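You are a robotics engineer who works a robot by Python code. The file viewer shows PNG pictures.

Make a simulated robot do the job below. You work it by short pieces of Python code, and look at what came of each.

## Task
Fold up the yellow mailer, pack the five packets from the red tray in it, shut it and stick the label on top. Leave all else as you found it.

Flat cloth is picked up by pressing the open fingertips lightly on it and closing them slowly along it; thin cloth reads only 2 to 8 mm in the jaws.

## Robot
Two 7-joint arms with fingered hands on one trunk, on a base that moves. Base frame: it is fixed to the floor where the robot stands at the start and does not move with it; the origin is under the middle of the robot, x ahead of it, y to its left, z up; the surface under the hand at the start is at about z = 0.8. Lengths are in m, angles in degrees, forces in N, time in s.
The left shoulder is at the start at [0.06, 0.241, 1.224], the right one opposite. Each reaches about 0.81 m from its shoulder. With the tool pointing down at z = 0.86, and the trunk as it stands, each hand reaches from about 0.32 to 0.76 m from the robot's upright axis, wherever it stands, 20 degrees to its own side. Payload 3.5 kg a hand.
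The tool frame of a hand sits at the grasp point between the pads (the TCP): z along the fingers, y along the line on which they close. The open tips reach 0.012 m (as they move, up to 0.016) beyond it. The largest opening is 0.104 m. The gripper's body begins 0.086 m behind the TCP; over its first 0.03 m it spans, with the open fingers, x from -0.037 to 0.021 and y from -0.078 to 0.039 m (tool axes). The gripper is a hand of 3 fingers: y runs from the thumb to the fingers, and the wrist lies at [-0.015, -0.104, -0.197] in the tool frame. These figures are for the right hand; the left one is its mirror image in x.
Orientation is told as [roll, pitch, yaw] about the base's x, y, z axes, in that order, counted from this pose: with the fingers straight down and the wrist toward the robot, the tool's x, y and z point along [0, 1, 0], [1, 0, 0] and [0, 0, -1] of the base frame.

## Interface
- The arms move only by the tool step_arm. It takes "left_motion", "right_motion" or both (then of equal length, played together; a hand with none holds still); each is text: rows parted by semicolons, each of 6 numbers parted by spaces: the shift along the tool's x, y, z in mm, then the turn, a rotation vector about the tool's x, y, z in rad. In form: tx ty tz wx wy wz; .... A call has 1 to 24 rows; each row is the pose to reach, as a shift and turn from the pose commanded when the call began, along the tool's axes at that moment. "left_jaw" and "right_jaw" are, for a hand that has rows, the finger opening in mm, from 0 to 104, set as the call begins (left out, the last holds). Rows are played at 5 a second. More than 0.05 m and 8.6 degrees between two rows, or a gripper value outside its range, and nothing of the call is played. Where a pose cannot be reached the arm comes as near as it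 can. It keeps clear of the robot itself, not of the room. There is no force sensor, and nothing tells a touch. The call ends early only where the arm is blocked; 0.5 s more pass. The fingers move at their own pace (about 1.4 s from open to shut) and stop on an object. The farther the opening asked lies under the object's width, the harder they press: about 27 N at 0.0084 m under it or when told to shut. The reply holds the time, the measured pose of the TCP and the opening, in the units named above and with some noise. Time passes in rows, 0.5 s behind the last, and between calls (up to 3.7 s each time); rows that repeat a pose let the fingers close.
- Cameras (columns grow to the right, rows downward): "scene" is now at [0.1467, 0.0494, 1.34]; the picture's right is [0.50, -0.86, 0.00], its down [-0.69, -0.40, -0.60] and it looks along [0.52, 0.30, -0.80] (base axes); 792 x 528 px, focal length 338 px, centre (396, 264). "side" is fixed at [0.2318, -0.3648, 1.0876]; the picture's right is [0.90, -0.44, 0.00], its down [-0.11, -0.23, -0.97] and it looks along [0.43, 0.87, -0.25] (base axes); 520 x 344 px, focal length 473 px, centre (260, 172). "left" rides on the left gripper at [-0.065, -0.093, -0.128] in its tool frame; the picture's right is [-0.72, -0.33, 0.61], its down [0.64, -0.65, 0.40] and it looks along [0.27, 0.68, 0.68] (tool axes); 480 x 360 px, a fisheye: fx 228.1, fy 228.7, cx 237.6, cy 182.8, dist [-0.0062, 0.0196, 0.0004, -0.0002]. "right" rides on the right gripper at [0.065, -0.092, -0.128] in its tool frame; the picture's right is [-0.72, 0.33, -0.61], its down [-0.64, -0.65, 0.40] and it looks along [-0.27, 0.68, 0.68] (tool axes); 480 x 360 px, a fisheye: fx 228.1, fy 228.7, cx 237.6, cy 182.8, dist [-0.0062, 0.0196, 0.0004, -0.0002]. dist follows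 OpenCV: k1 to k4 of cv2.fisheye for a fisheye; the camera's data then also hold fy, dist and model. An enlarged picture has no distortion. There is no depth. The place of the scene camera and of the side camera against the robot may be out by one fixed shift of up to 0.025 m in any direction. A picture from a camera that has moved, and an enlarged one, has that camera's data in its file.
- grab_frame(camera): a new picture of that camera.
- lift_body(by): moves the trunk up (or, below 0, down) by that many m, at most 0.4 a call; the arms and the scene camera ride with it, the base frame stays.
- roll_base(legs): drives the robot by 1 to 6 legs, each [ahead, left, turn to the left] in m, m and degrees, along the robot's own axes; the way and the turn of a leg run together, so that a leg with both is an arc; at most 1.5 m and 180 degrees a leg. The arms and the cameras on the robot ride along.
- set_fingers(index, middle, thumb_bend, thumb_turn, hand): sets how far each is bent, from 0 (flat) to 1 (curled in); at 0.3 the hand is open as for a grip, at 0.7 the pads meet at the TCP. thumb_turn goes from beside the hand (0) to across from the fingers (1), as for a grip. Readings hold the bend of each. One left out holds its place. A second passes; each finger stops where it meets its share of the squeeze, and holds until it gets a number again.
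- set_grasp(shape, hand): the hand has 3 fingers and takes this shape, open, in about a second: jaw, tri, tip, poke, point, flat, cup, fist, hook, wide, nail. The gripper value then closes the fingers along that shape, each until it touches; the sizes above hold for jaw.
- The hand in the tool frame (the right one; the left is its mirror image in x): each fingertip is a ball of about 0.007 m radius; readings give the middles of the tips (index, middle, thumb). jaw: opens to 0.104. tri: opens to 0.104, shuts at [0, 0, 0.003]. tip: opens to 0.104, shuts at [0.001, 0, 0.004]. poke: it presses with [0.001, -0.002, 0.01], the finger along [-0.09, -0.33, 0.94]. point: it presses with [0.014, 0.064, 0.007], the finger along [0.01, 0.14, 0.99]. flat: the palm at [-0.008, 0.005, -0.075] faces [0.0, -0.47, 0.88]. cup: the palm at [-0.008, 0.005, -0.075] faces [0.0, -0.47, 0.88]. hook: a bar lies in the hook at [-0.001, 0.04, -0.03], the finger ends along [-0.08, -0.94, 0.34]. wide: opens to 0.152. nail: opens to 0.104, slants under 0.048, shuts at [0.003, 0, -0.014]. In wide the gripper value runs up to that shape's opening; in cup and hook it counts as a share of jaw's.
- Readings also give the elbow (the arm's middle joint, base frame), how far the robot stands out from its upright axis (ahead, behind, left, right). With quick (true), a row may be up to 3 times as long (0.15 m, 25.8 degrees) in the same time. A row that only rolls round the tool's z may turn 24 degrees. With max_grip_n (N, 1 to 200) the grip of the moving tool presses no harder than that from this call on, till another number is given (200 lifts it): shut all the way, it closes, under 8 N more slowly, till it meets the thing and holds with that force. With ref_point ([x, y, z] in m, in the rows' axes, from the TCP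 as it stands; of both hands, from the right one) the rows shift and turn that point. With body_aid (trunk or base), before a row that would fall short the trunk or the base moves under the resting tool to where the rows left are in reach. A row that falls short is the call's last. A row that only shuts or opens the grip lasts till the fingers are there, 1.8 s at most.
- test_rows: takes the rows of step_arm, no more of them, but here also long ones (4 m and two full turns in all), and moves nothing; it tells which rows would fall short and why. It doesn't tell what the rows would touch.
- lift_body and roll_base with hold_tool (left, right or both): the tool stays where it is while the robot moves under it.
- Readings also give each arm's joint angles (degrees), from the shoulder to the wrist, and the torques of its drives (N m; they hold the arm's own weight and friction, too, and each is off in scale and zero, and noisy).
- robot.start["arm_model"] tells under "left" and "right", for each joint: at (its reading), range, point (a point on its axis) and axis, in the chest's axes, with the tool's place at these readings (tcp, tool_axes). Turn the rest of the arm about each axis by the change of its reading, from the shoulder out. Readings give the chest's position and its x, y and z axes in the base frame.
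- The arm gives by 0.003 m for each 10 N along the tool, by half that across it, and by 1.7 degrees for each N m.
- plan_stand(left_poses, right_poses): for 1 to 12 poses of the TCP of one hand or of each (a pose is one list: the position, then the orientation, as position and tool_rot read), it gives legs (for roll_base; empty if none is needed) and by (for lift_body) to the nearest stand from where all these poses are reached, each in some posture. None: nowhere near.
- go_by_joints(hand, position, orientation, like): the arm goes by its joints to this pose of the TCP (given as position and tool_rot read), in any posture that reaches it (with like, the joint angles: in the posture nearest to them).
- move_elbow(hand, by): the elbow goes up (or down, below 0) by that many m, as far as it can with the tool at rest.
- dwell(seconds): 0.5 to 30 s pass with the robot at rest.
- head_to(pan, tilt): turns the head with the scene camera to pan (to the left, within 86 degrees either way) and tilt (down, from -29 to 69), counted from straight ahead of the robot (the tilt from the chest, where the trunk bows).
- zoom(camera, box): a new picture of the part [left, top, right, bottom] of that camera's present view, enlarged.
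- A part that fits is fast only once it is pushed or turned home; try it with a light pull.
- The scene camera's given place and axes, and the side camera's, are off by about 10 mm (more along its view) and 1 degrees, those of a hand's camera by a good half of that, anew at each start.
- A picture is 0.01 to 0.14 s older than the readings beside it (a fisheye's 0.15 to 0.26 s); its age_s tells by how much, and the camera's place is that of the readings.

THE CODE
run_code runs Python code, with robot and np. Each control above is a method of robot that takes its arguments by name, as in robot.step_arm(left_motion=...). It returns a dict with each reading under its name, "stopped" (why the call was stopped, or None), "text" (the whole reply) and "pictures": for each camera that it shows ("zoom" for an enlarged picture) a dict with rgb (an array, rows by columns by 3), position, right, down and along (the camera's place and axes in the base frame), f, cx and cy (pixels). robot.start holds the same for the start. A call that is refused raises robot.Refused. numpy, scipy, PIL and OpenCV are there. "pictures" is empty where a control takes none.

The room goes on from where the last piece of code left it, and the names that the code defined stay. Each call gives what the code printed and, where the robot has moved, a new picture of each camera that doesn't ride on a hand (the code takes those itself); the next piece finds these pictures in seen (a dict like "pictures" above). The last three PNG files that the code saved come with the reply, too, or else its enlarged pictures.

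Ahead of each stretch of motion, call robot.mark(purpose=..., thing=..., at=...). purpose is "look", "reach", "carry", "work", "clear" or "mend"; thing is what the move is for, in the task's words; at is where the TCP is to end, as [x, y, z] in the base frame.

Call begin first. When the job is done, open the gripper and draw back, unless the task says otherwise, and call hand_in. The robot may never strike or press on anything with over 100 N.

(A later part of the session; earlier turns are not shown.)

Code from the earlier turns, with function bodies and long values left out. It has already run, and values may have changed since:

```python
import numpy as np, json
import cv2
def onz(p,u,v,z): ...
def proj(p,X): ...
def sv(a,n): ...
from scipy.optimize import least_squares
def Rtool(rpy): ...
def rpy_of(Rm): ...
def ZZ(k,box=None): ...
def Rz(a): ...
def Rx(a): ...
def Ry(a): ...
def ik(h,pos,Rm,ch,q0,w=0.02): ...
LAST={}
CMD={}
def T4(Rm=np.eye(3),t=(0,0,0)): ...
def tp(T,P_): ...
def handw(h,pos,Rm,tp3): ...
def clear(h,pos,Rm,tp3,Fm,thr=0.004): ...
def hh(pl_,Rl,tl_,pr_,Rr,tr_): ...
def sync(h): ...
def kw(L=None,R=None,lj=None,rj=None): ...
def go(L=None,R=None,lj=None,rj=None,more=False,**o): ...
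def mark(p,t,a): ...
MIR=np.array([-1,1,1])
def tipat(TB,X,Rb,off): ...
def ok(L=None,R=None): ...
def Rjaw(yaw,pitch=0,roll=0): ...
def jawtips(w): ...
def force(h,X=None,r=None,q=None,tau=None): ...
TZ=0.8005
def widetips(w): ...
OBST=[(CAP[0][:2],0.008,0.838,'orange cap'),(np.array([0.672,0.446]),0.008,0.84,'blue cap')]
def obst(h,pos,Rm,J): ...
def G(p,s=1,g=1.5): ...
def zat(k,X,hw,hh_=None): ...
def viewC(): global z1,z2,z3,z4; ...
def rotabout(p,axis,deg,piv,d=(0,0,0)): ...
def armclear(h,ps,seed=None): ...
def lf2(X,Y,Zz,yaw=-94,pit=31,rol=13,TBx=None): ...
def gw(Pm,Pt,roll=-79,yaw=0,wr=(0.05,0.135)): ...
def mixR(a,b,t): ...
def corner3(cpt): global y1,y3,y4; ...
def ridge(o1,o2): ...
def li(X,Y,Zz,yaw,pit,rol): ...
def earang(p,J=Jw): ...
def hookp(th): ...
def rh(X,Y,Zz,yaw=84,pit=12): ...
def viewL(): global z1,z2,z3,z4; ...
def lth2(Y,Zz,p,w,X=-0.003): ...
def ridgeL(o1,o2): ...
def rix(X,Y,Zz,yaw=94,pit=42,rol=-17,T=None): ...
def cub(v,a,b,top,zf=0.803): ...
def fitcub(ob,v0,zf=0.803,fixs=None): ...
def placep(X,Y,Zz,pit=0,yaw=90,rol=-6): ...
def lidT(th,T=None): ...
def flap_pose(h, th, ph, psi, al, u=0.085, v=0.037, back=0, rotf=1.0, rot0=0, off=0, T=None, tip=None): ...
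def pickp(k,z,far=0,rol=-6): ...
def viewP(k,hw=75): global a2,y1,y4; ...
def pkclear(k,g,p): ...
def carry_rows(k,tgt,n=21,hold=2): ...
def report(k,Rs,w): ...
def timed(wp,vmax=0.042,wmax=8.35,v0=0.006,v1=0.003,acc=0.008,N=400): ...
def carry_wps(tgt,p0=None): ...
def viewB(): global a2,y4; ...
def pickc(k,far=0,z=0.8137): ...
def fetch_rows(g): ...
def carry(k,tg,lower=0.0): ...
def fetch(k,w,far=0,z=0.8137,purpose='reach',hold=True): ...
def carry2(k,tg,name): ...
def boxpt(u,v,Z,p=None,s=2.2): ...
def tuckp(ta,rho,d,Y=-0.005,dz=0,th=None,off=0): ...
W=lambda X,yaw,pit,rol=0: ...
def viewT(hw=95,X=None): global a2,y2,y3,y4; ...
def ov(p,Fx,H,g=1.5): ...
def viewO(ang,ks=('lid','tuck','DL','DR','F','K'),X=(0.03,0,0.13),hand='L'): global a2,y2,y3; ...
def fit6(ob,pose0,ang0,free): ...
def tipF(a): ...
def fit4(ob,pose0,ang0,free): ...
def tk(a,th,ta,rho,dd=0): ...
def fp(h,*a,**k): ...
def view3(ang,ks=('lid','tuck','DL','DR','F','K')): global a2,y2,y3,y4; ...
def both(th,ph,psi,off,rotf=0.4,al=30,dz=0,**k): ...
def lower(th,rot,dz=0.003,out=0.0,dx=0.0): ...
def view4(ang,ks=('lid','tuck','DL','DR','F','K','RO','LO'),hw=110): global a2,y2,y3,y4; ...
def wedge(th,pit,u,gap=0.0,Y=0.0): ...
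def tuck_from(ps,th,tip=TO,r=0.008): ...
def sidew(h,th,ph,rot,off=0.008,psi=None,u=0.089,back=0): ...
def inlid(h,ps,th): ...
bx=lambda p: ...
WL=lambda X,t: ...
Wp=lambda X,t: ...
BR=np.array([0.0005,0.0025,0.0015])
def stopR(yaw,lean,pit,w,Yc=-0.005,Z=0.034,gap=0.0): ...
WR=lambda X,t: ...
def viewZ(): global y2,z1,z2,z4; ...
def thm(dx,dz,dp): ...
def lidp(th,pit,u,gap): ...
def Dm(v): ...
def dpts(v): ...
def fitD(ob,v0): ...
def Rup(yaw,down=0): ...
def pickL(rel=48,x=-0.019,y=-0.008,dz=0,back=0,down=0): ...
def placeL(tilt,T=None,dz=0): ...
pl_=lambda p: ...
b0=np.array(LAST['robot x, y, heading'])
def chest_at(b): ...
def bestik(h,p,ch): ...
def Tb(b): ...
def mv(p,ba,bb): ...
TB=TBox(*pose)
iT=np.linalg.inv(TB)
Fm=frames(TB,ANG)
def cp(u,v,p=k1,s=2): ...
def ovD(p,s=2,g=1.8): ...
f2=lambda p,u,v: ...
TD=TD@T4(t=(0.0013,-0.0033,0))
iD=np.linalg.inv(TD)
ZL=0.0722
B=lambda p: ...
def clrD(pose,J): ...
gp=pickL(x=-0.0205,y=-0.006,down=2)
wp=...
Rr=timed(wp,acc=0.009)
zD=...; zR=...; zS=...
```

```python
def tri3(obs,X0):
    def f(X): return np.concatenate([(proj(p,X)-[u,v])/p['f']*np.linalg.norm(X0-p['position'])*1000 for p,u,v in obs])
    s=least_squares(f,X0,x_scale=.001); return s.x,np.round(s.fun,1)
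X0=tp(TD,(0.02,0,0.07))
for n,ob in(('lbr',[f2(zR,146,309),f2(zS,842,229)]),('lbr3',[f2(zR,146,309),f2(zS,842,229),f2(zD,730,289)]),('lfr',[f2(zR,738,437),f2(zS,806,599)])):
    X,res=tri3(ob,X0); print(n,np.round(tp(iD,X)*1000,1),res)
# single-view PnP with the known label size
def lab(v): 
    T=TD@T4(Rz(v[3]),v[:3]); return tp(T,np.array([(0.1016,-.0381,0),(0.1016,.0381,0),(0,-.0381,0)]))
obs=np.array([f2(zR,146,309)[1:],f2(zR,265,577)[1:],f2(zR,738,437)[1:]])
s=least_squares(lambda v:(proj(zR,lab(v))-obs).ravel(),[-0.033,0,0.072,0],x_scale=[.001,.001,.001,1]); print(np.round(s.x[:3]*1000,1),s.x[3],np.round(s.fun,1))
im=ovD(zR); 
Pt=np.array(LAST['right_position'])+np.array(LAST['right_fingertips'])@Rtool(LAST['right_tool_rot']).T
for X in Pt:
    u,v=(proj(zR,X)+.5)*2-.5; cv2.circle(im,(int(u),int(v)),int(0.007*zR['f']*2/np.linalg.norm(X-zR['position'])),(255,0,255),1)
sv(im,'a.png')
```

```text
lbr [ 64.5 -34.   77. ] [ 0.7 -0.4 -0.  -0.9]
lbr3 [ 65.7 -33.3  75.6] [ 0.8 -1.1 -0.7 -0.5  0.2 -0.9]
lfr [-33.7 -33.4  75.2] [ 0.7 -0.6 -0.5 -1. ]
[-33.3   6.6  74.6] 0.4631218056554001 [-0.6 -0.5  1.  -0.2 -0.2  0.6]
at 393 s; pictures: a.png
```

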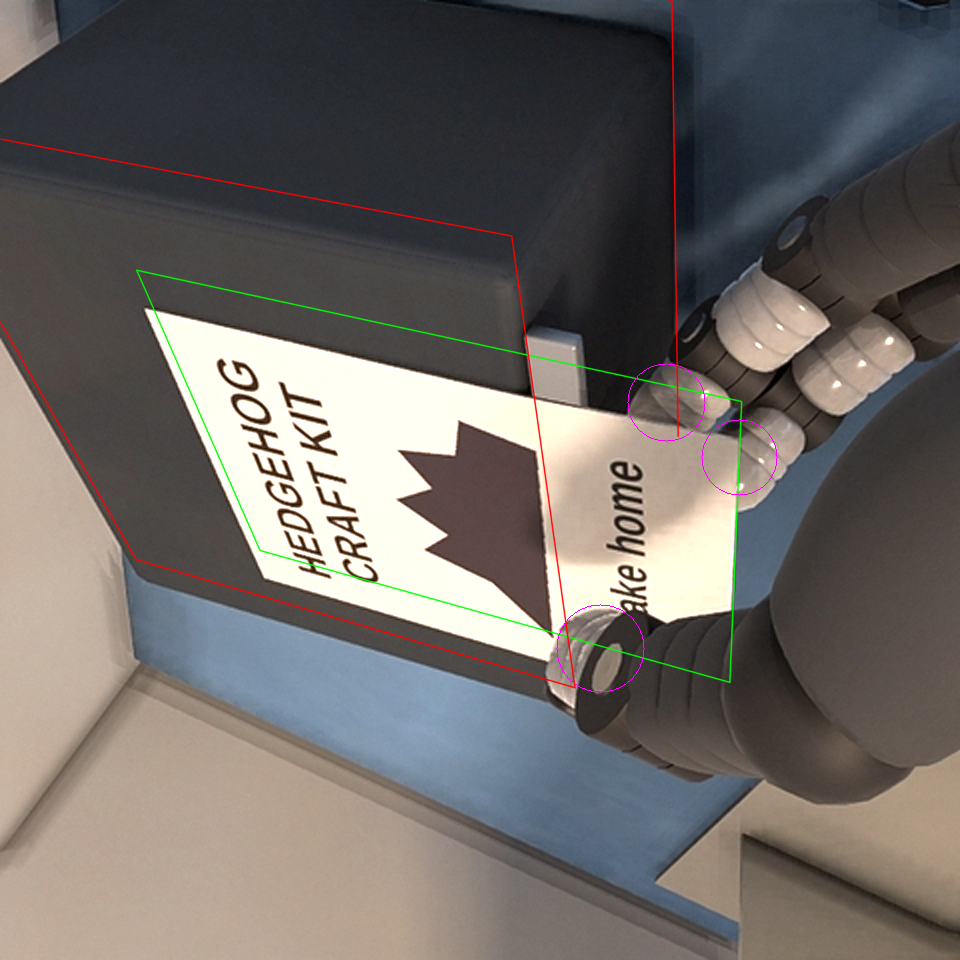

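```python
TD=TD@T4(t=(-0.0005,0.0052,0)); iD=np.linalg.inv(TD); ZL=0.0748
mark('reach','label',gp[0]); r=go(None,[CMD['right']],rj=0,more=True); print(force('right'))
zR=zat('R',tp(TD,(0.01,0,0.06)),85); zD=zat('sd',tp(TD,(0,0,0.06)),45)
sv(ovD(zR),'a.png'); sv(G(zD,2,1.8),'c.png')
```

```text
t 394.9 stopped: None
left: p[0.2998, 0.6172, 0.9148] r[0.0, -20.2, -28.6] w0.0693 b[0.43, 0.43, 0.44, 0.99] q[93.5, 69.3, -129.3, 138.9, -8.8, -21.1, 74.9] dev mm [-0.2 -0.2  0.2] deg [0. 0. 0.]
   tips(tool) [[-0.0057, 0.0429, 0.0041], [0.0109, 0.0422, 0.0038], [-0.0002, -0.0438, 0.0031]] tau [5.98, -0.1, 4.24, 2.85, -0.21, 0.23, 0.02] elbow [-0.0094, 0.8823, 1.1967]
right: p[0.6365, 0.6862, 0.8748] r[0.0, 88.0, -106.9] w0.0001 b[0.71, 0.71, 0.69, 1.0] q[87.1, 1.1, -133.6, 51.4, -102.5, -0.5, 35.0] dev mm [-1. -1.  1.] deg [-0.  0. -0.]
   tips(tool) [[0.0054, 0.0041, 0.0037], [-0.0106, 0.0037, 0.0042], [0.0009, -0.0088, 0.0027]] tau [18.09, 0.31, 3.0, -2.34, -0.02, -0.64, 0.07] elbow [0.4754, 0.3031, 1.1512]
[ 0.6  3.1 -0.8]
at 395 s; pictures: scene, side, a.png, c.png
```

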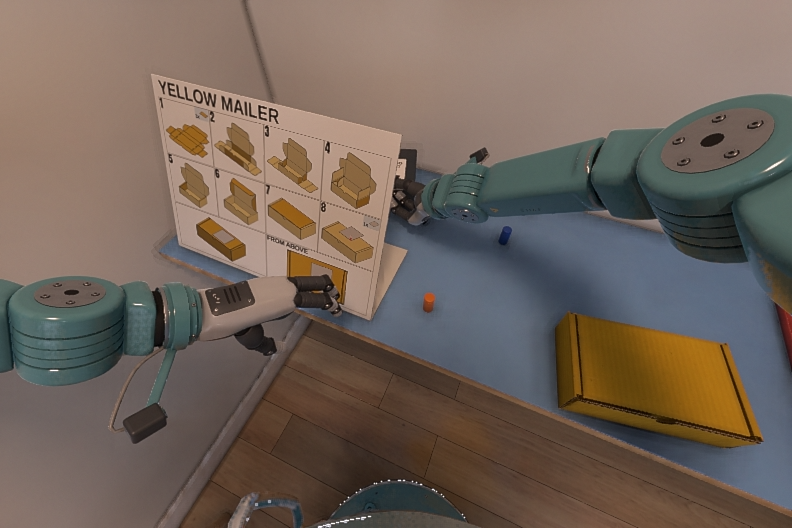

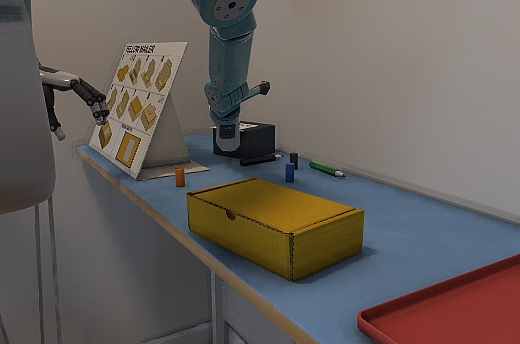

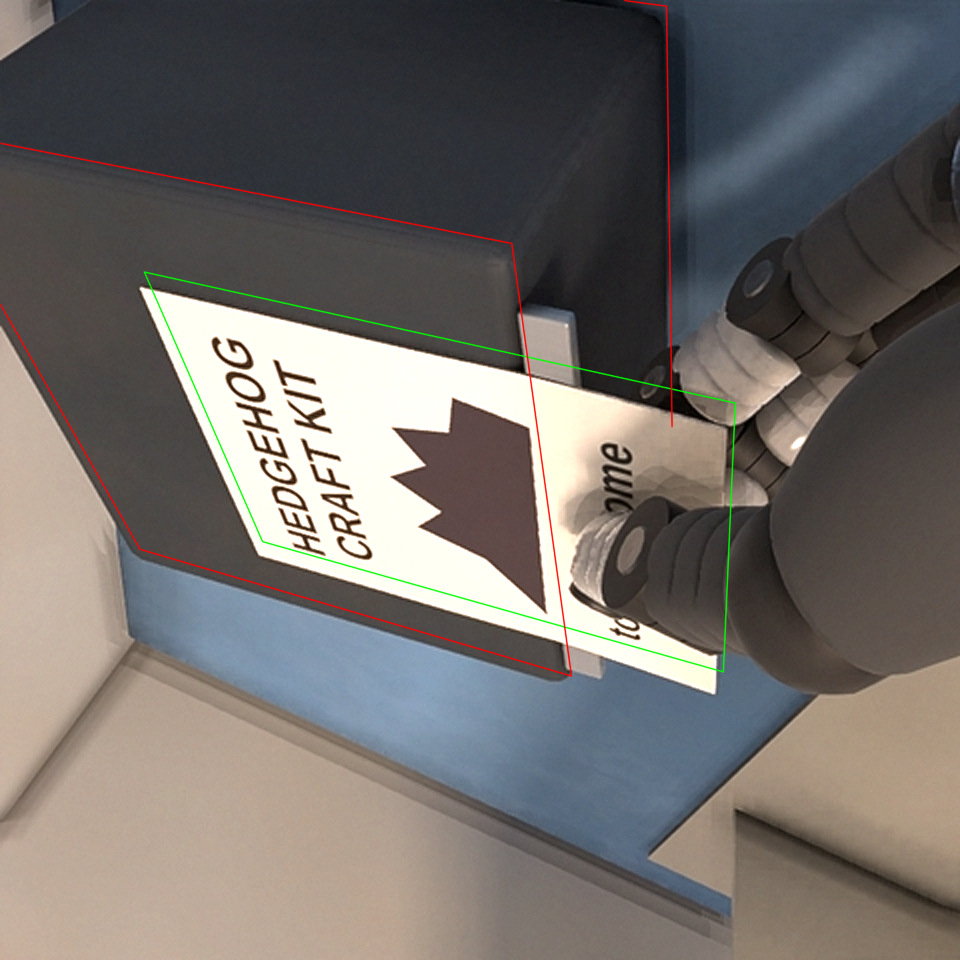

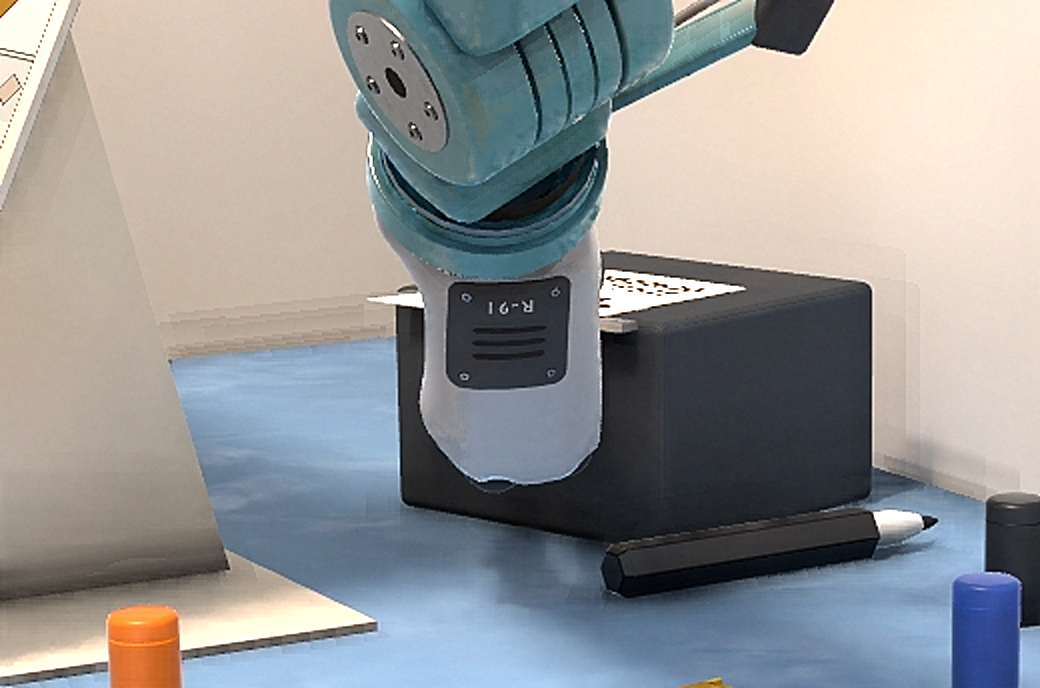

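```python
g0=CMD['right']; Tg=T4(g0[1],g0[0]); Tfar=TD@T4(t=(0.0688,0,ZL))
def peel(a,dz=0,dx=0,dy=0):
    M=Tfar@T4(Ry(a),(dx,dy,dz))@np.linalg.inv(Tfar)@Tg; return (M[:3,3],M[:3,:3])
Rr=[peel(2,0.0005),peel(5.5,0.002),peel(9.5,0.005),peel(13,0.009,-0.001),peel(15,0.012,-0.002)]
for p in Rr: print(np.round(tp(iD,p[0])*1000,1),clrD(p,jawtips(0)))
if ok(None,Rr):
    mark('work','label',Rr[-1][0]); r=go(None,Rr,more=True); print(force('right'))
    zR=zat('R',tp(TD,(0.01,0,0.08)),85); zD=zat('sd',tp(TD,(0,0,0.07)),45); zS=zat('sc',tp(TD,(0.0,-0.03,0.07)),45)
    sv(ovD(zR),'a.png'); sv(G(zD,2,1.8),'c.png'); sv(G(zS,2,1.3),'b.png')
```

```text
[-20.1 -12.4  76.9] {'disp': (7, np.str_('index')), 'bar': (0, np.str_('index')), 'label': (-2, np.str_('middle')), 'table': (37, np.str_('middle1')), 'pencil': (32, np.str_('index1'))}
[-19.8 -12.4  83.8] {'disp': (8, np.str_('index')), 'bar': (1, np.str_('index')), 'label': (-7, np.str_('index')), 'table': (46, np.str_('middle1')), 'pencil': (41, np.str_('index1'))}
[-19.1 -12.4  93. ] {'disp': (12, np.str_('index')), 'bar': (8, np.str_('index')), 'label': (-2, np.str_('index')), 'table': (57, np.str_('middle1')), 'pencil': (53, np.str_('index1'))}
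[-19.1 -12.4 102.4] {'disp': (20, np.str_('index')), 'bar': (17, np.str_('index')), 'label': (7, np.str_('index')), 'table': (69, np.str_('middle1')), 'pencil': (64, np.str_('index1'))}
[-19.4 -12.4 108.4] {'disp': (25, np.str_('index')), 'bar': (22, np.str_('index')), 'label': (14, np.str_('middle')), 'table': (76, np.str_('middle1')), 'pencil': (72, np.str_('index1'))}
t 397.0 stopped: None
left: p[0.2997, 0.6172, 0.9147] r[0.0, -20.2, -28.6] w0.0693 b[0.43, 0.43, 0.44, 0.99] q[93.4, 69.3, -129.3, 138.9, -8.8, -21.1, 74.9] dev mm [-0.3 -0.2  0.1] deg [0. 0. 0.]
   tips(tool) [[-0.0057, 0.0429, 0.0041], [0.0109, 0.0422, 0.0038], [-0.0002, -0.0438, 0.0031]] tau [6.37, 0.17, 4.26, 3.06, -0.2, 0.19, 0.02] elbow [-0.0094, 0.8823, 1.1967]
right: p[0.6364, 0.6862, 0.9104] r[-42.8, 73.8, -149.2] w0.0001 b[0.7, 0.71, 0.7, 1.0] q[81.6, 6.7, -99.0, 48.7, -76.8, 32.2, -9.0] dev mm [-1.7 -1.3  1.5] deg [ 0.1 -0.2  0.3]
   tips(tool) [[0.0054, 0.0041, 0.0037], [-0.0098, 0.0011, 0.0041], [0.0028, -0.0046, 0.0025]] tau [16.99, -0.41, 4.55, 1.27, -0.01, -0.65, 0.11] elbow [0.4826, 0.2792, 1.1378]
[ 0.9 -0.1  1.5]
at 397 s; pictures: scene, side, a.png, c.png, b.png
```

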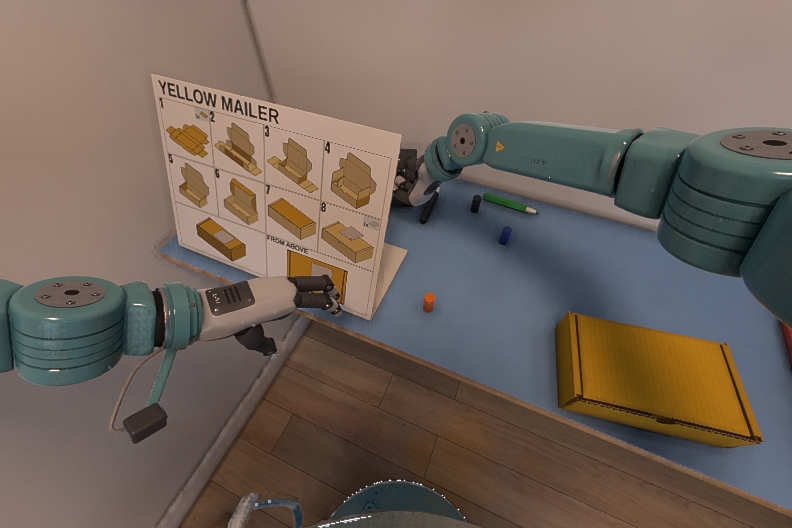

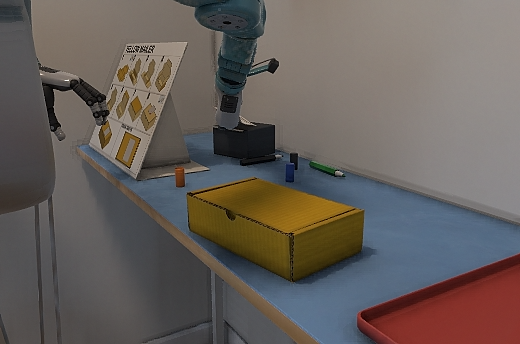

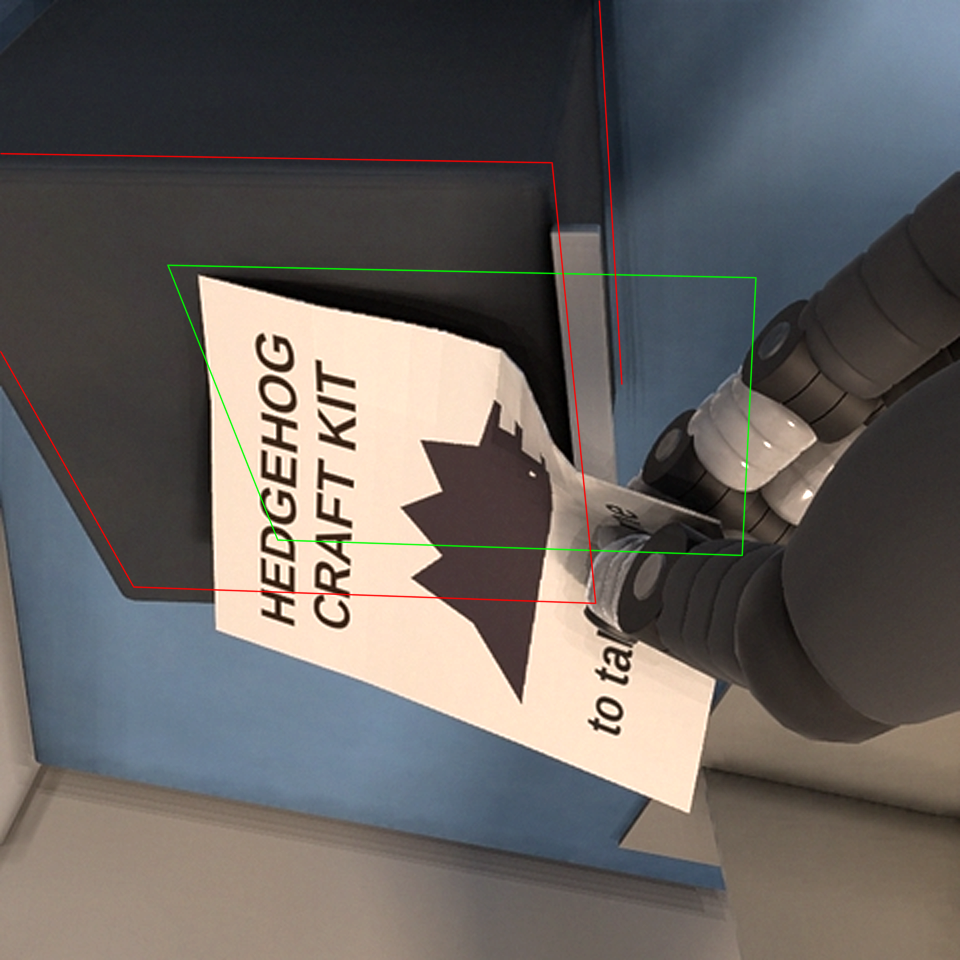

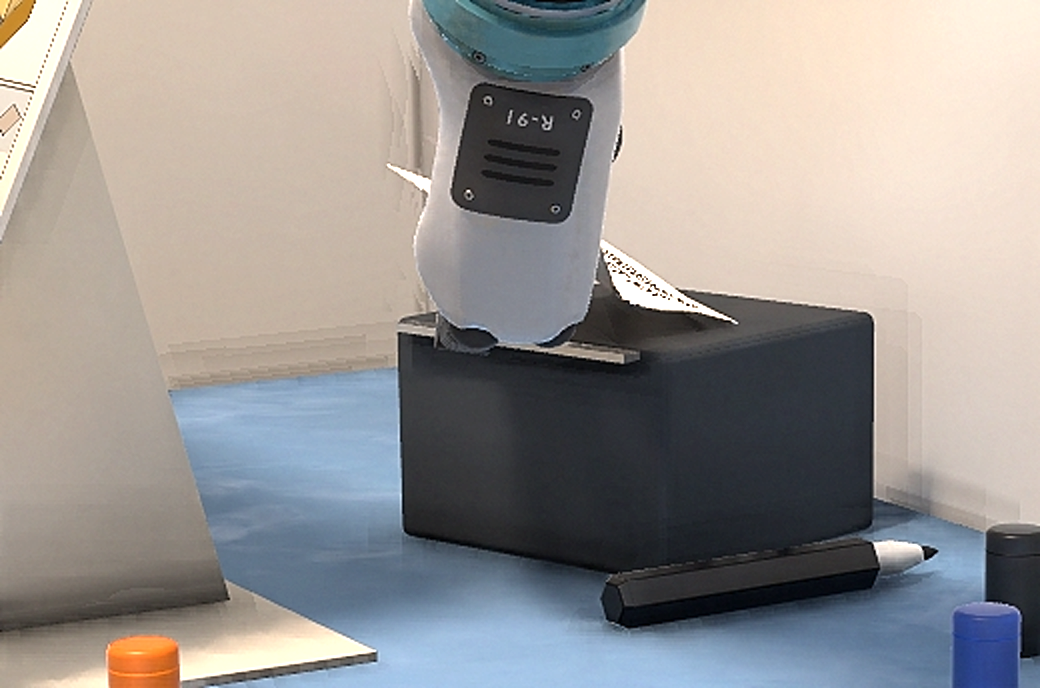

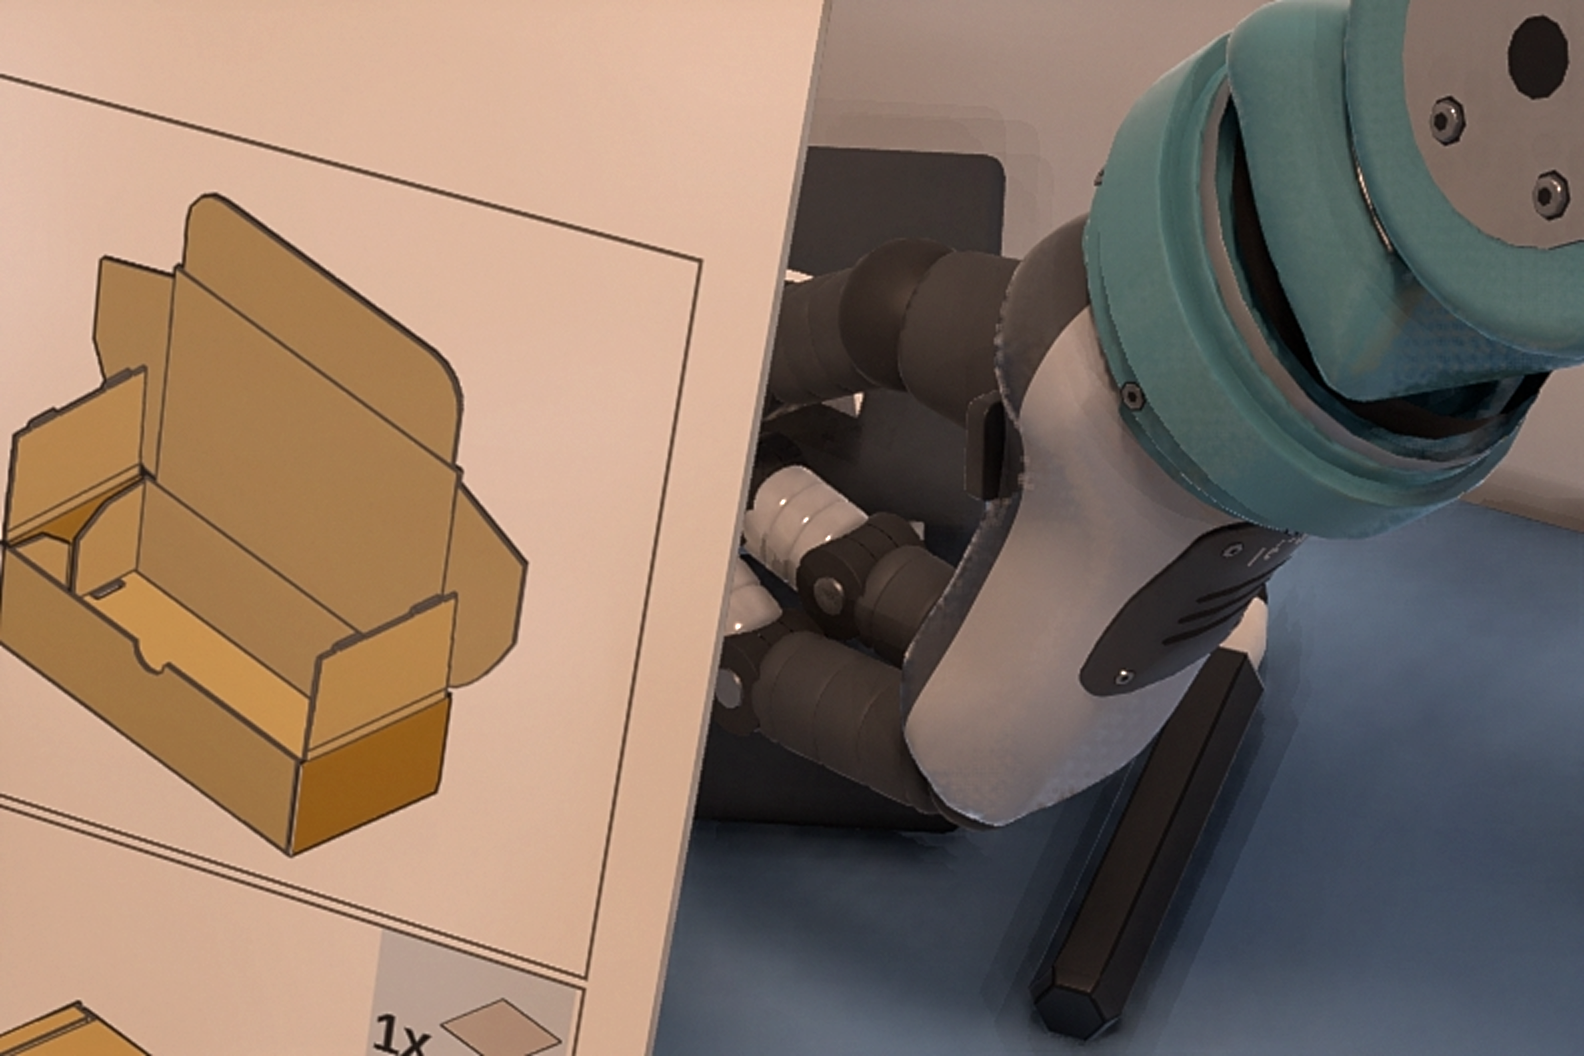

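```python
Rr=[peel(15,0.016,-0.005),peel(15,0.025,-0.010,-0.001),peel(15,0.038,-0.016,-0.004),peel(15,0.050,-0.020,-0.010),peel(15,0.056,-0.022,-0.015)]
if ok(None,Rr):
    mark('work','label',Rr[-1][0]); r=go(None,Rr,more=True); print(force('right'))
    Xc=np.array(LAST['right_position'])+TD[:3,:3]@[0.03,0.01,-0.015]
    zR=zat('R',Xc,85); zD=zat('sd',Xc,50); zS=zat('sc',Xc,45)
    sv(G(zR,2,1.6),'a.png'); sv(G(zD,2,1.8),'c.png')
```

```text
t 398.4 stopped: None
left: p[0.2998, 0.6172, 0.9147] r[0.0, -20.2, -28.6] w0.0693 b[0.43, 0.43, 0.44, 0.99] q[93.4, 69.3, -129.3, 138.9, -8.8, -21.1, 74.9] dev mm [-0.2 -0.2  0.1] deg [0. 0. 0.]
   tips(tool) [[-0.0057, 0.0429, 0.0041], [0.0109, 0.0422, 0.0038], [-0.0002, -0.0438, 0.0031]] tau [6.51, 0.25, 4.2, 3.17, -0.17, 0.21, 0.01] elbow [-0.0094, 0.8823, 1.1967]
right: p[0.6251, 0.6646, 0.9513] r[-42.5, 73.9, -149.0] w0.0001 b[0.7, 0.71, 0.69, 1.0] q[89.4, 15.2, -104.2, 66.6, -83.0, 30.8, 6.3] dev mm [-1.2 -0.8 -1.6] deg [ 0.1 -0.3  0.2]
   tips(tool) [[0.0054, 0.0041, 0.0037], [-0.0093, 0.0016, 0.0038], [0.0012, -0.0056, 0.0021]] tau [17.06, 1.09, 5.63, 0.16, 0.05, -0.52, 0.05] elbow [0.5047, 0.2435, 1.1789]
[1.  2.8 0.1]
at 398 s; pictures: scene, side, a.png, c.png
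```

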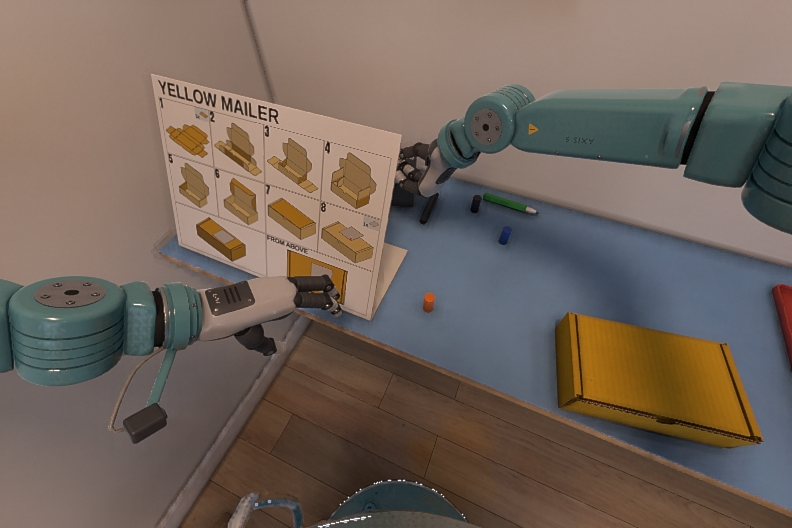

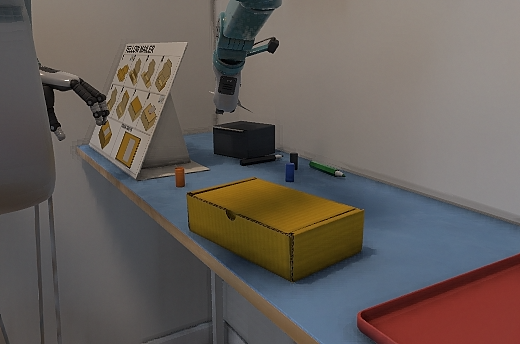

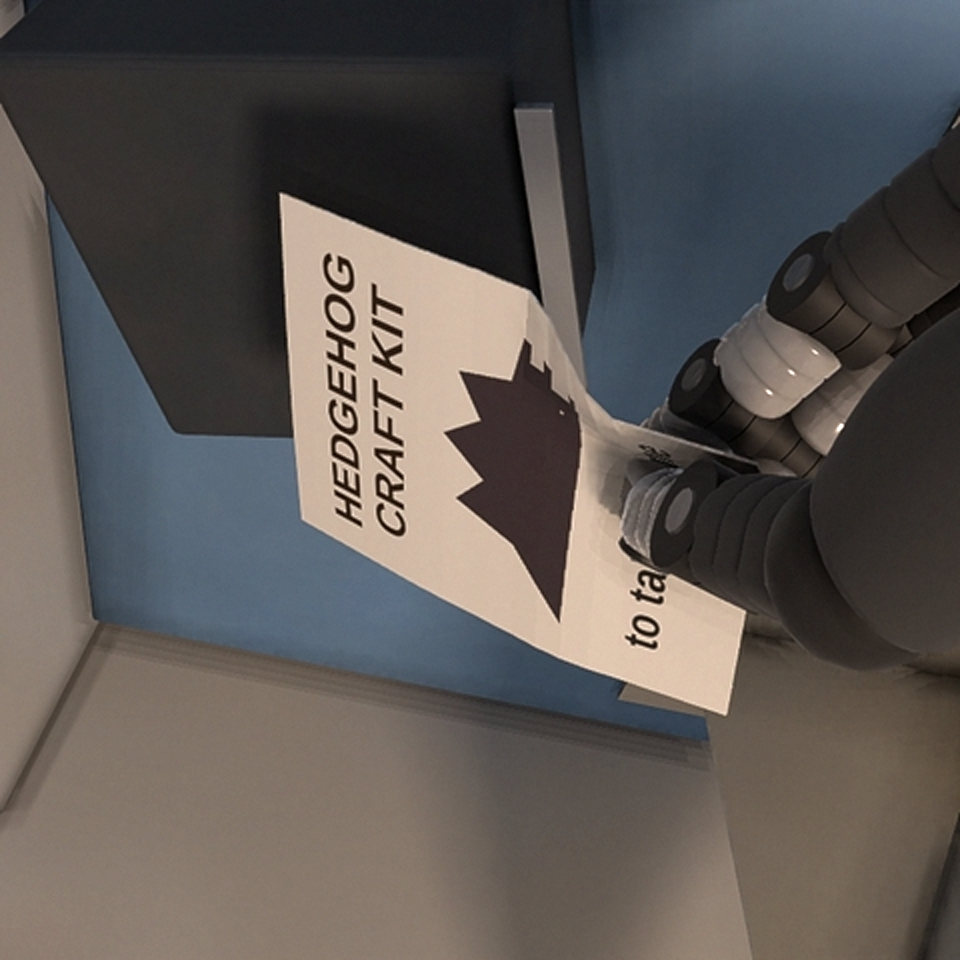

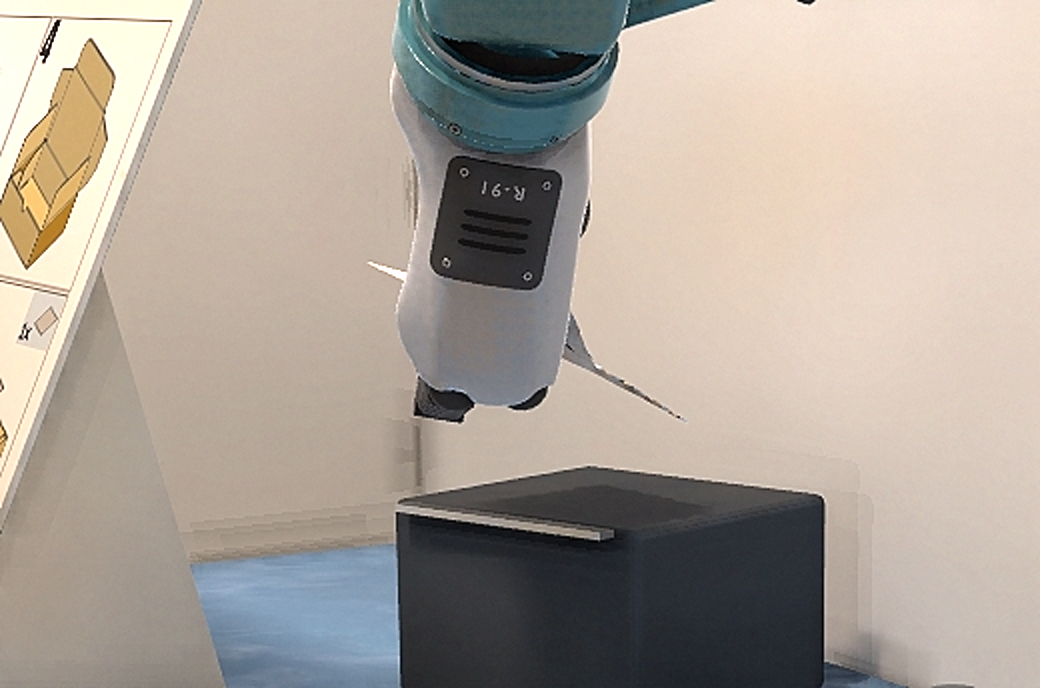

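```python
Tt=T4(Rtool(LAST['right_tool_rot']),LAST['right_position']); iTt=np.linalg.inv(Tt)
C={}
for n,ob in(('fr',[f2(zR,280,193),f2(zD,686,420)]),('mr',[f2(zR,530,291),f2(zD,565,356)]),('nl',[f2(zR,727,715),f2(zD,368,262)])):
    X,res=tri3(ob,Xc); C[n]=X; print(n,np.round(tp(iD,X)*1000,1),np.round(tp(iTt,X)*1000,1),res)
def ray(p,u,v):
    a=onz(p,u,v,0.8); d=a-p['position']; return p['position'],d/np.linalg.norm(d)
o,d=ray(*f2(zR,302,519))
for t in np.arange(0.14,0.26,0.005):
    X=o+t*d; print(round(t,3),np.round(tp(iD,X)*1000),round(np.linalg.norm(X-C['fr'])*1000,1),round(np.linalg.norm(X-C['nl'])*1000,1))
print('tcp',np.round(tp(iD,Tt[:3,3])*1000,1), np.linalg.norm(C['fr']-C['mr']), np.linalg.norm(C['fr']-C['nl']))
```

```text
fr [ 36.2 -52.1 108.7] [79.8 19.8 39.4] [-0.2 -0.2 -0.3 -0.1]
mr [-15.4 -47.2 133.3] [34.8 10.4  5.2] [2.2 3.8 4.2 2.4]
nl [-47.1  20.6 166.7] [-39.6 -14.9  28.7] [-0.3 -0.9 -0.6 -0.9]
Traceback (most recent call last):
  File "code4", line 13, in onz
    o,d=ray(p,u,v); return o+d*(z-o[2])/d[2]
        ~~~^^^^^^^
  File "code298", line 6, in ray
    a=onz(p,u,v,0.8); d=a-p['position']; return p['position'],d/np.linalg.norm(d)
  File "code4", line 13, in onz
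    o,d=ray(p,u,v); return o+d*(z-o[2])/d[2]
        ~~~^^^^^^^
  File "code298", line 6, in ray
    a=onz(p,u,v,0.8); d=a-p['position']; return p['position'],d/np.linalg.norm(d)
RecursionError: maximum recursion depth exceeded
at 398 s; pictures: none, as the robot has not moved
```

```python
import linecache
src=''.join(linecache.getlines('code4')); 
import re
m=re.search(r'^def ray\(.*?(?=^\S)',src,re.S|re.M)
# any later redefinitions?
exec(m.group(0))
o,d=ray(*f2(zR,302,519))
for t in np.arange(0.16,0.25,0.005):
    X=o+t*d; print(round(t,3),np.round(tp(iD,X)*1000),round(np.linalg.norm(X-C['fr'])*1000,1),round(np.linalg.norm(X-C['nl'])*1000,1))
print('tcp',np.round(tp(iD,Tt[:3,3])*1000,1), np.linalg.norm(C['fr']-C['mr']), np.linalg.norm(C['fr']-C['nl']))
z2=ZZ('R',[150,150,290,290]); sv(G(z2,2,1.6),'a.png')
```

```text
0.16 [ 11. -48. 176.] 72.3 90.3
0.165 [ 13. -44. 174.] 69.5 88.4
0.17 [ 14. -41. 171.] 66.9 86.8
0.175 [ 16. -37. 168.] 64.7 85.5
0.18 [ 18. -33. 166.] 62.7 84.4
0.185 [ 20. -29. 163.] 61.1 83.6
0.19 [ 22. -25. 160.] 59.9 83.1
0.195 [ 24. -22. 158.] 59.1 82.9
0.2 [ 26. -18. 155.] 58.7 83.0
0.205 [ 28. -14. 152.] 58.7 83.4
0.21 [ 29. -10. 150.] 59.1 84.1
0.215 [ 31.  -6. 147.] 60.0 85.1
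0.22 [ 33.  -2. 145.] 61.2 86.4
0.225 [ 35.   1. 142.] 62.9 87.9
0.23 [ 37.   5. 139.] 64.8 89.7
0.235 [ 39.   9. 137.] 67.1 91.7
0.24 [ 41.  13. 134.] 69.7 94.0
0.245 [ 43.  17. 131.] 72.5 96.5
tcp [-40.9 -27.6 150.8] 0.05734589351628904 0.12481514640824333
at 398 s; pictures: a.png
```

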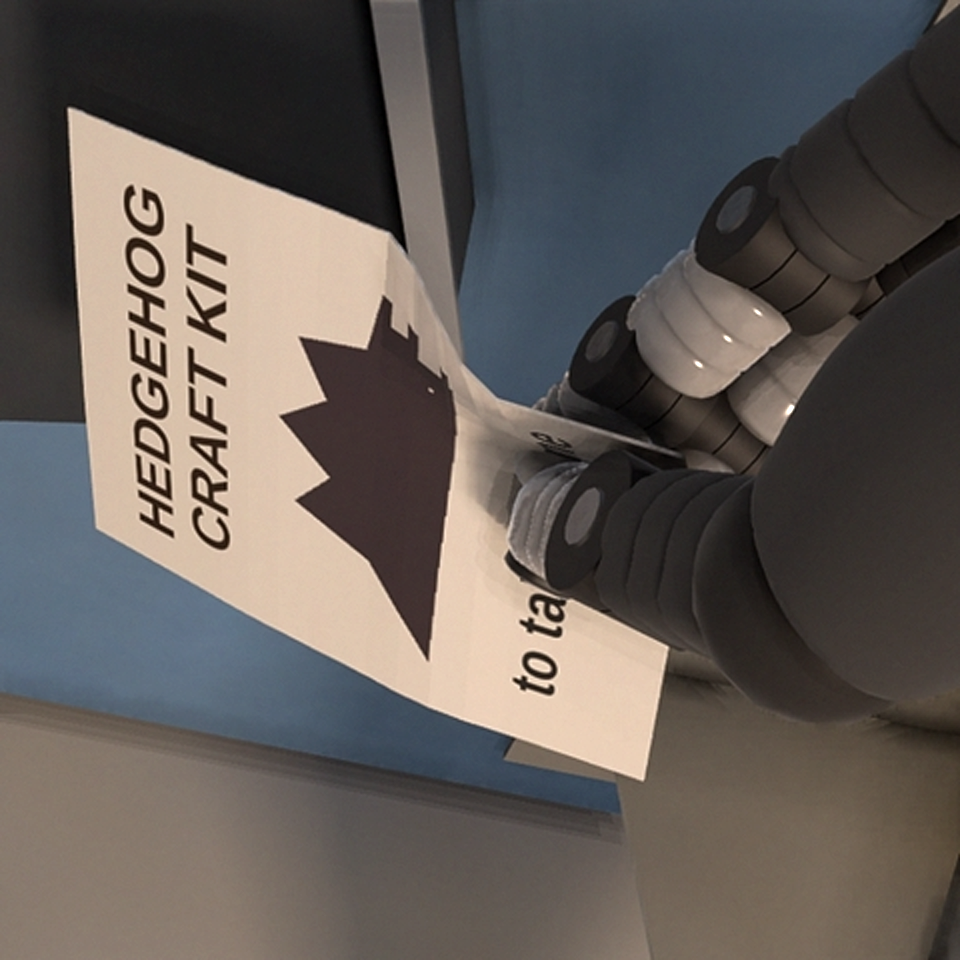

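```python
from scipy.optimize import brentq
t=brentq(lambda t:np.linalg.norm(o+t*d-C['fr'])-0.0762,0.22,0.28); C['fl']=o+t*d; print(np.round(tp(iD,C['fl'])*1000,1),np.linalg.norm(C['fl']-C['nl']))
def labframe(C):
    y=C['fl']-C['fr']; y/=np.linalg.norm(y); x=C['fl']-C['nl']; print('angle',np.degrees(np.arccos(x@y/np.linalg.norm(x)))); x-=y*(x@y); x/=np.linalg.norm(x)
    return T4(np.c_[x,y,np.cross(x,y)],(C['fl']+C['fr'])/2)
TLt=iTt@labframe(C); print(np.round(TLt,3)); print('tcp in label',np.round(np.linalg.inv(TLt)[:3,3]*1000,1))
def place2(tilt,dz=0,dx=0,dy=0,roll=0,yaw=0):
    M=TB@T4(Rz(yaw)@Ry(tilt)@Rx(roll),(0.049+dx,-0.0175+dy,0.0608+dz))@np.linalg.inv(TLt); return (M[:3,3],M[:3,:3])
J0=np.array(LAST['right_fingertips'])
for tl in (15,20,25,30):
    p=place2(tl); print(tl,np.round(p[0],3),np.round(rpy_of(p[1]),1),np.round(tp(iT,p[0])*1000),'z',np.round(TB[:3,:3].T@p[1][:,2],2),clear('right',p[0],p[1],J0,Fm,0.02),clear('right',p[0],p[1],jawtips(0.012),Fm,0.02))
```

```text
[ 44.8  21.1 128.2] 0.09963655773034452
angle 89.41489434119029
[[ 0.741 -0.607  0.289  0.057]
 [ 0.12  -0.303 -0.945  0.008]
 [ 0.661  0.735 -0.152  0.067]
 [ 0.     0.     0.     1.   ]]
tcp in label [-87.5 -12.6   1.7]
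15 [0.476 0.15  0.886] [ 15.3  70.8 -97.2] [-35. -30.  85.] z [ 0.6   0.73 -0.32] ['F/index1:13', 'F/index:17', 'F/middle1:-0', 'F/middle:-0', 'FR/index1:16', 'lid/index1:13', 'lid/index:13', 'lid/middle1:2', 'lid/middle:2', 'DR/index1:16', 'tuck/index1:13', 'tuck/index:15', 'tuck/middle1:2', 'tuck/middle:2', 'RO/index1:15', 'RS/index1:15', 'RI/index1:15'] ['F/index1:6', 'F/index:8', 'F/middle1:-6', 'F/middle:-9', 'FR/index1:13', 'lid/index1:1', 'lid/index:1', 'lid/middle1:-1', 'lid/middle:-6', 'DR/index1:11', 'DR/index:20', 'tuck/index1:5', 'tuck/index:5', 'tuck/middle1:-1', 'tuck/middle:-6', 'RO/index1:13', 'RS/index1:10', 'RI/index1:10']
20 [0.478 0.151 0.893] [   2.8   68.3 -108.9] [-33. -30.  92.] z [ 0.57  0.73 -0.37] ['F/middle1:9', 'F/middle:9', 'lid/middle1:11', 'lid/middle:11', 'tuck/middle1:11', 'tuck/middle:11'] ['F/index1:15', 'F/index:15', 'F/middle1:-0', 'F/middle:-0', 'lid/index1:10', 'lid/index:10', 'lid/middle1:3', 'lid/middle:2', 'DR/index1:19', 'tuck/index1:13', 'tuck/index:13', 'tuck/middle1:3', 'tuck/middle:2', 'RS/index1:19', 'RI/index1:19']
25 [0.481 0.152 0.9  ] [  -7.    65.1 -118. ] [-30. -30.  99.] z [ 0.53  0.73 -0.42] ['F/middle1:20', 'F/middle:20'] ['F/middle1:9', 'F/middle:9', 'lid/index1:19', 'lid/index:19', 'lid/middle1:11', 'lid/middle:11', 'tuck/middle1:11', 'tuck/middle:11']
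30 [0.485 0.153 0.907] [ -14.6   61.5 -124.7] [-26. -30. 106.] z [ 0.5   0.73 -0.46] [] ['F/middle1:19', 'F/middle:19']
at 398 s; pictures: none, as the robot has not moved
```

```python
print(b0, LAST['robot x, y, heading'])
for w in (0,0.01,0.03,0.05,0.07): print(w,np.round(widetips(w)*1000,1).tolist())
def pressL(X,Z=0.0675,Y=-0.0175,yaw=-90,pitch=0,roll=0): return tipat(TB,(X,Y,Z),Rjaw(yaw,pitch,roll),np.array([0.001,0,0.0036]))
pR0=place2(20)
for b in (b0,(0.035,0.17,13),(0.04,0.2,15),(0.03,0.15,8)):
    ch=chest_at(b); print('base',b)
    print(' R',bestik('right',pR0,ch))
    qq=ik('right',*pR0,ch,LAST['right_joint angles']); print(' R from now',np.round(qq[0]),round(qq[1],4),round(qq[2]),np.round(qq[3],2))
    for X in (0.038,-0.04):
        qq=ik('left',*pressL(X),ch,LAST['left_joint angles']); print(' L from now',X,np.round(qq[0]),round(qq[1],4),round(qq[2]),np.round(qq[3],2))
for w in (0,0.05):
    for X in (0.038,0.02):
        p=pressL(X); print(w,X,hh(p[0],p[1],widetips(w)*MIR if widetips(w)[0,0]>0 else widetips(w),pR0[0],pR0[1],J0))
```

```text
[ 0.0282  0.1278 11.    ] [0.0546, 0.3424, 27.0]
0 [[6.0, 7.0, 3.5], [-11.0, 8.0, 4.5], [0.0, -8.2, 3.0]]
0.01 [[6.0, 12.0, 3.5], [-11.0, 13.0, 4.5], [0.0, -13.2, 3.0]]
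0.03 [[6.0, 22.0, 3.5], [-11.0, 23.0, 4.5], [0.0, -23.2, 3.0]]
0.05 [[6.0, 32.0, 3.5], [-11.0, 33.0, 4.5], [0.0, -33.2, 3.0]]
0.07 [[6.0, 42.0, 3.5], [-11.0, 43.0, 4.5], [0.0, -43.2, 3.0]]
base [ 0.0282  0.1278 11.    ]
 R [(24, [88, 43, -114, 120, 47, -42, -143], [0.4, -0.23, 1.18]), (24, [59, 46, -80, 120, -131, 58, 18], [0.35, -0.25, 1.09])]
 R from now [  59.   46.  -80.  120. -131.   58.   18.] 0.0 24 [ 0.35 -0.25  1.09]
 L from now 0.038 [  86.   10. -105.   65.  -67.   40.  137.] 0.0 33 [0.33 0.46 1.16]
 L from now -0.04 [ 110.    1. -141.   89.  -13.    9.  114.] 0.0 6 [0.34 0.42 1.27]
base (0.035, 0.17, 13)
 R [(18, [86, 55, -115, 126, 46, -40, -147], [0.38, -0.23, 1.18]), (18, [85, 55, -113, 126, 46, -41, -148], [0.38, -0.23, 1.18])]
 R from now [  52.   57.  -74.  126. -131.   56.   14.] 0.0 18 [ 0.34 -0.25  1.1 ]
 L from now 0.038 [  85.    1. -104.   60.  -70.   41.  141.] 0.0 24 [0.33 0.47 1.16]
 L from now -0.04 [ 109.   -9. -140.   84.  -10.    9.  117.] 0.0 7 [0.34 0.43 1.27]
base (0.04, 0.2, 15)
 R [(14, [83, 65, -112, 130, 46, -40, -152], [0.37, -0.23, 1.18]), (14, [81, 65, -110, 130, 46, -40, -153], [0.37, -0.23, 1.17])]
 R from now [  45.   65.  -69.  130. -130.   52.   12.] 0.0 14 [ 0.33 -0.24  1.11]
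 L from now 0.038 [ 81.  -6. -99.  55. -76.  44. 142.] 0.0 17 [0.33 0.47 1.14]
 L from now -0.04 [ 108.  -15. -139.   80.  -15.   10.  125.] 0.0 8 [0.34 0.43 1.26]
base (0.03, 0.15, 8)
 R [(24, [91, 43, -117, 120, 50, -38, -146], [0.38, -0.23, 1.19]), (24, [59, 46, -79, 120, -129, 57, 14], [0.33, -0.25, 1.09])]
 R from now [  60.   46.  -80.  120. -129.   57.   14.] 0.0 24 [ 0.34 -0.25  1.09]
 L from now 0.038 [  91.   10. -113.   70.  -62.   33.  141.] 0.0 31 [0.35 0.47 1.18]
 L from now -0.04 [ 111.   -1. -143.   91.    4.    6.  102.] 0.0 4 [0.35 0.42 1.28]
0 0.038 (43, np.str_('middle'), np.str_('index'))
0 0.02 (25, np.str_('middle'), np.str_('index'))
0.05 0.038 (46, np.str_('middle'), np.str_('index'))
0.05 0.02 (30, np.str_('middle'), np.str_('index'))
at 398 s; pictures: none, as the robot has not moved
```

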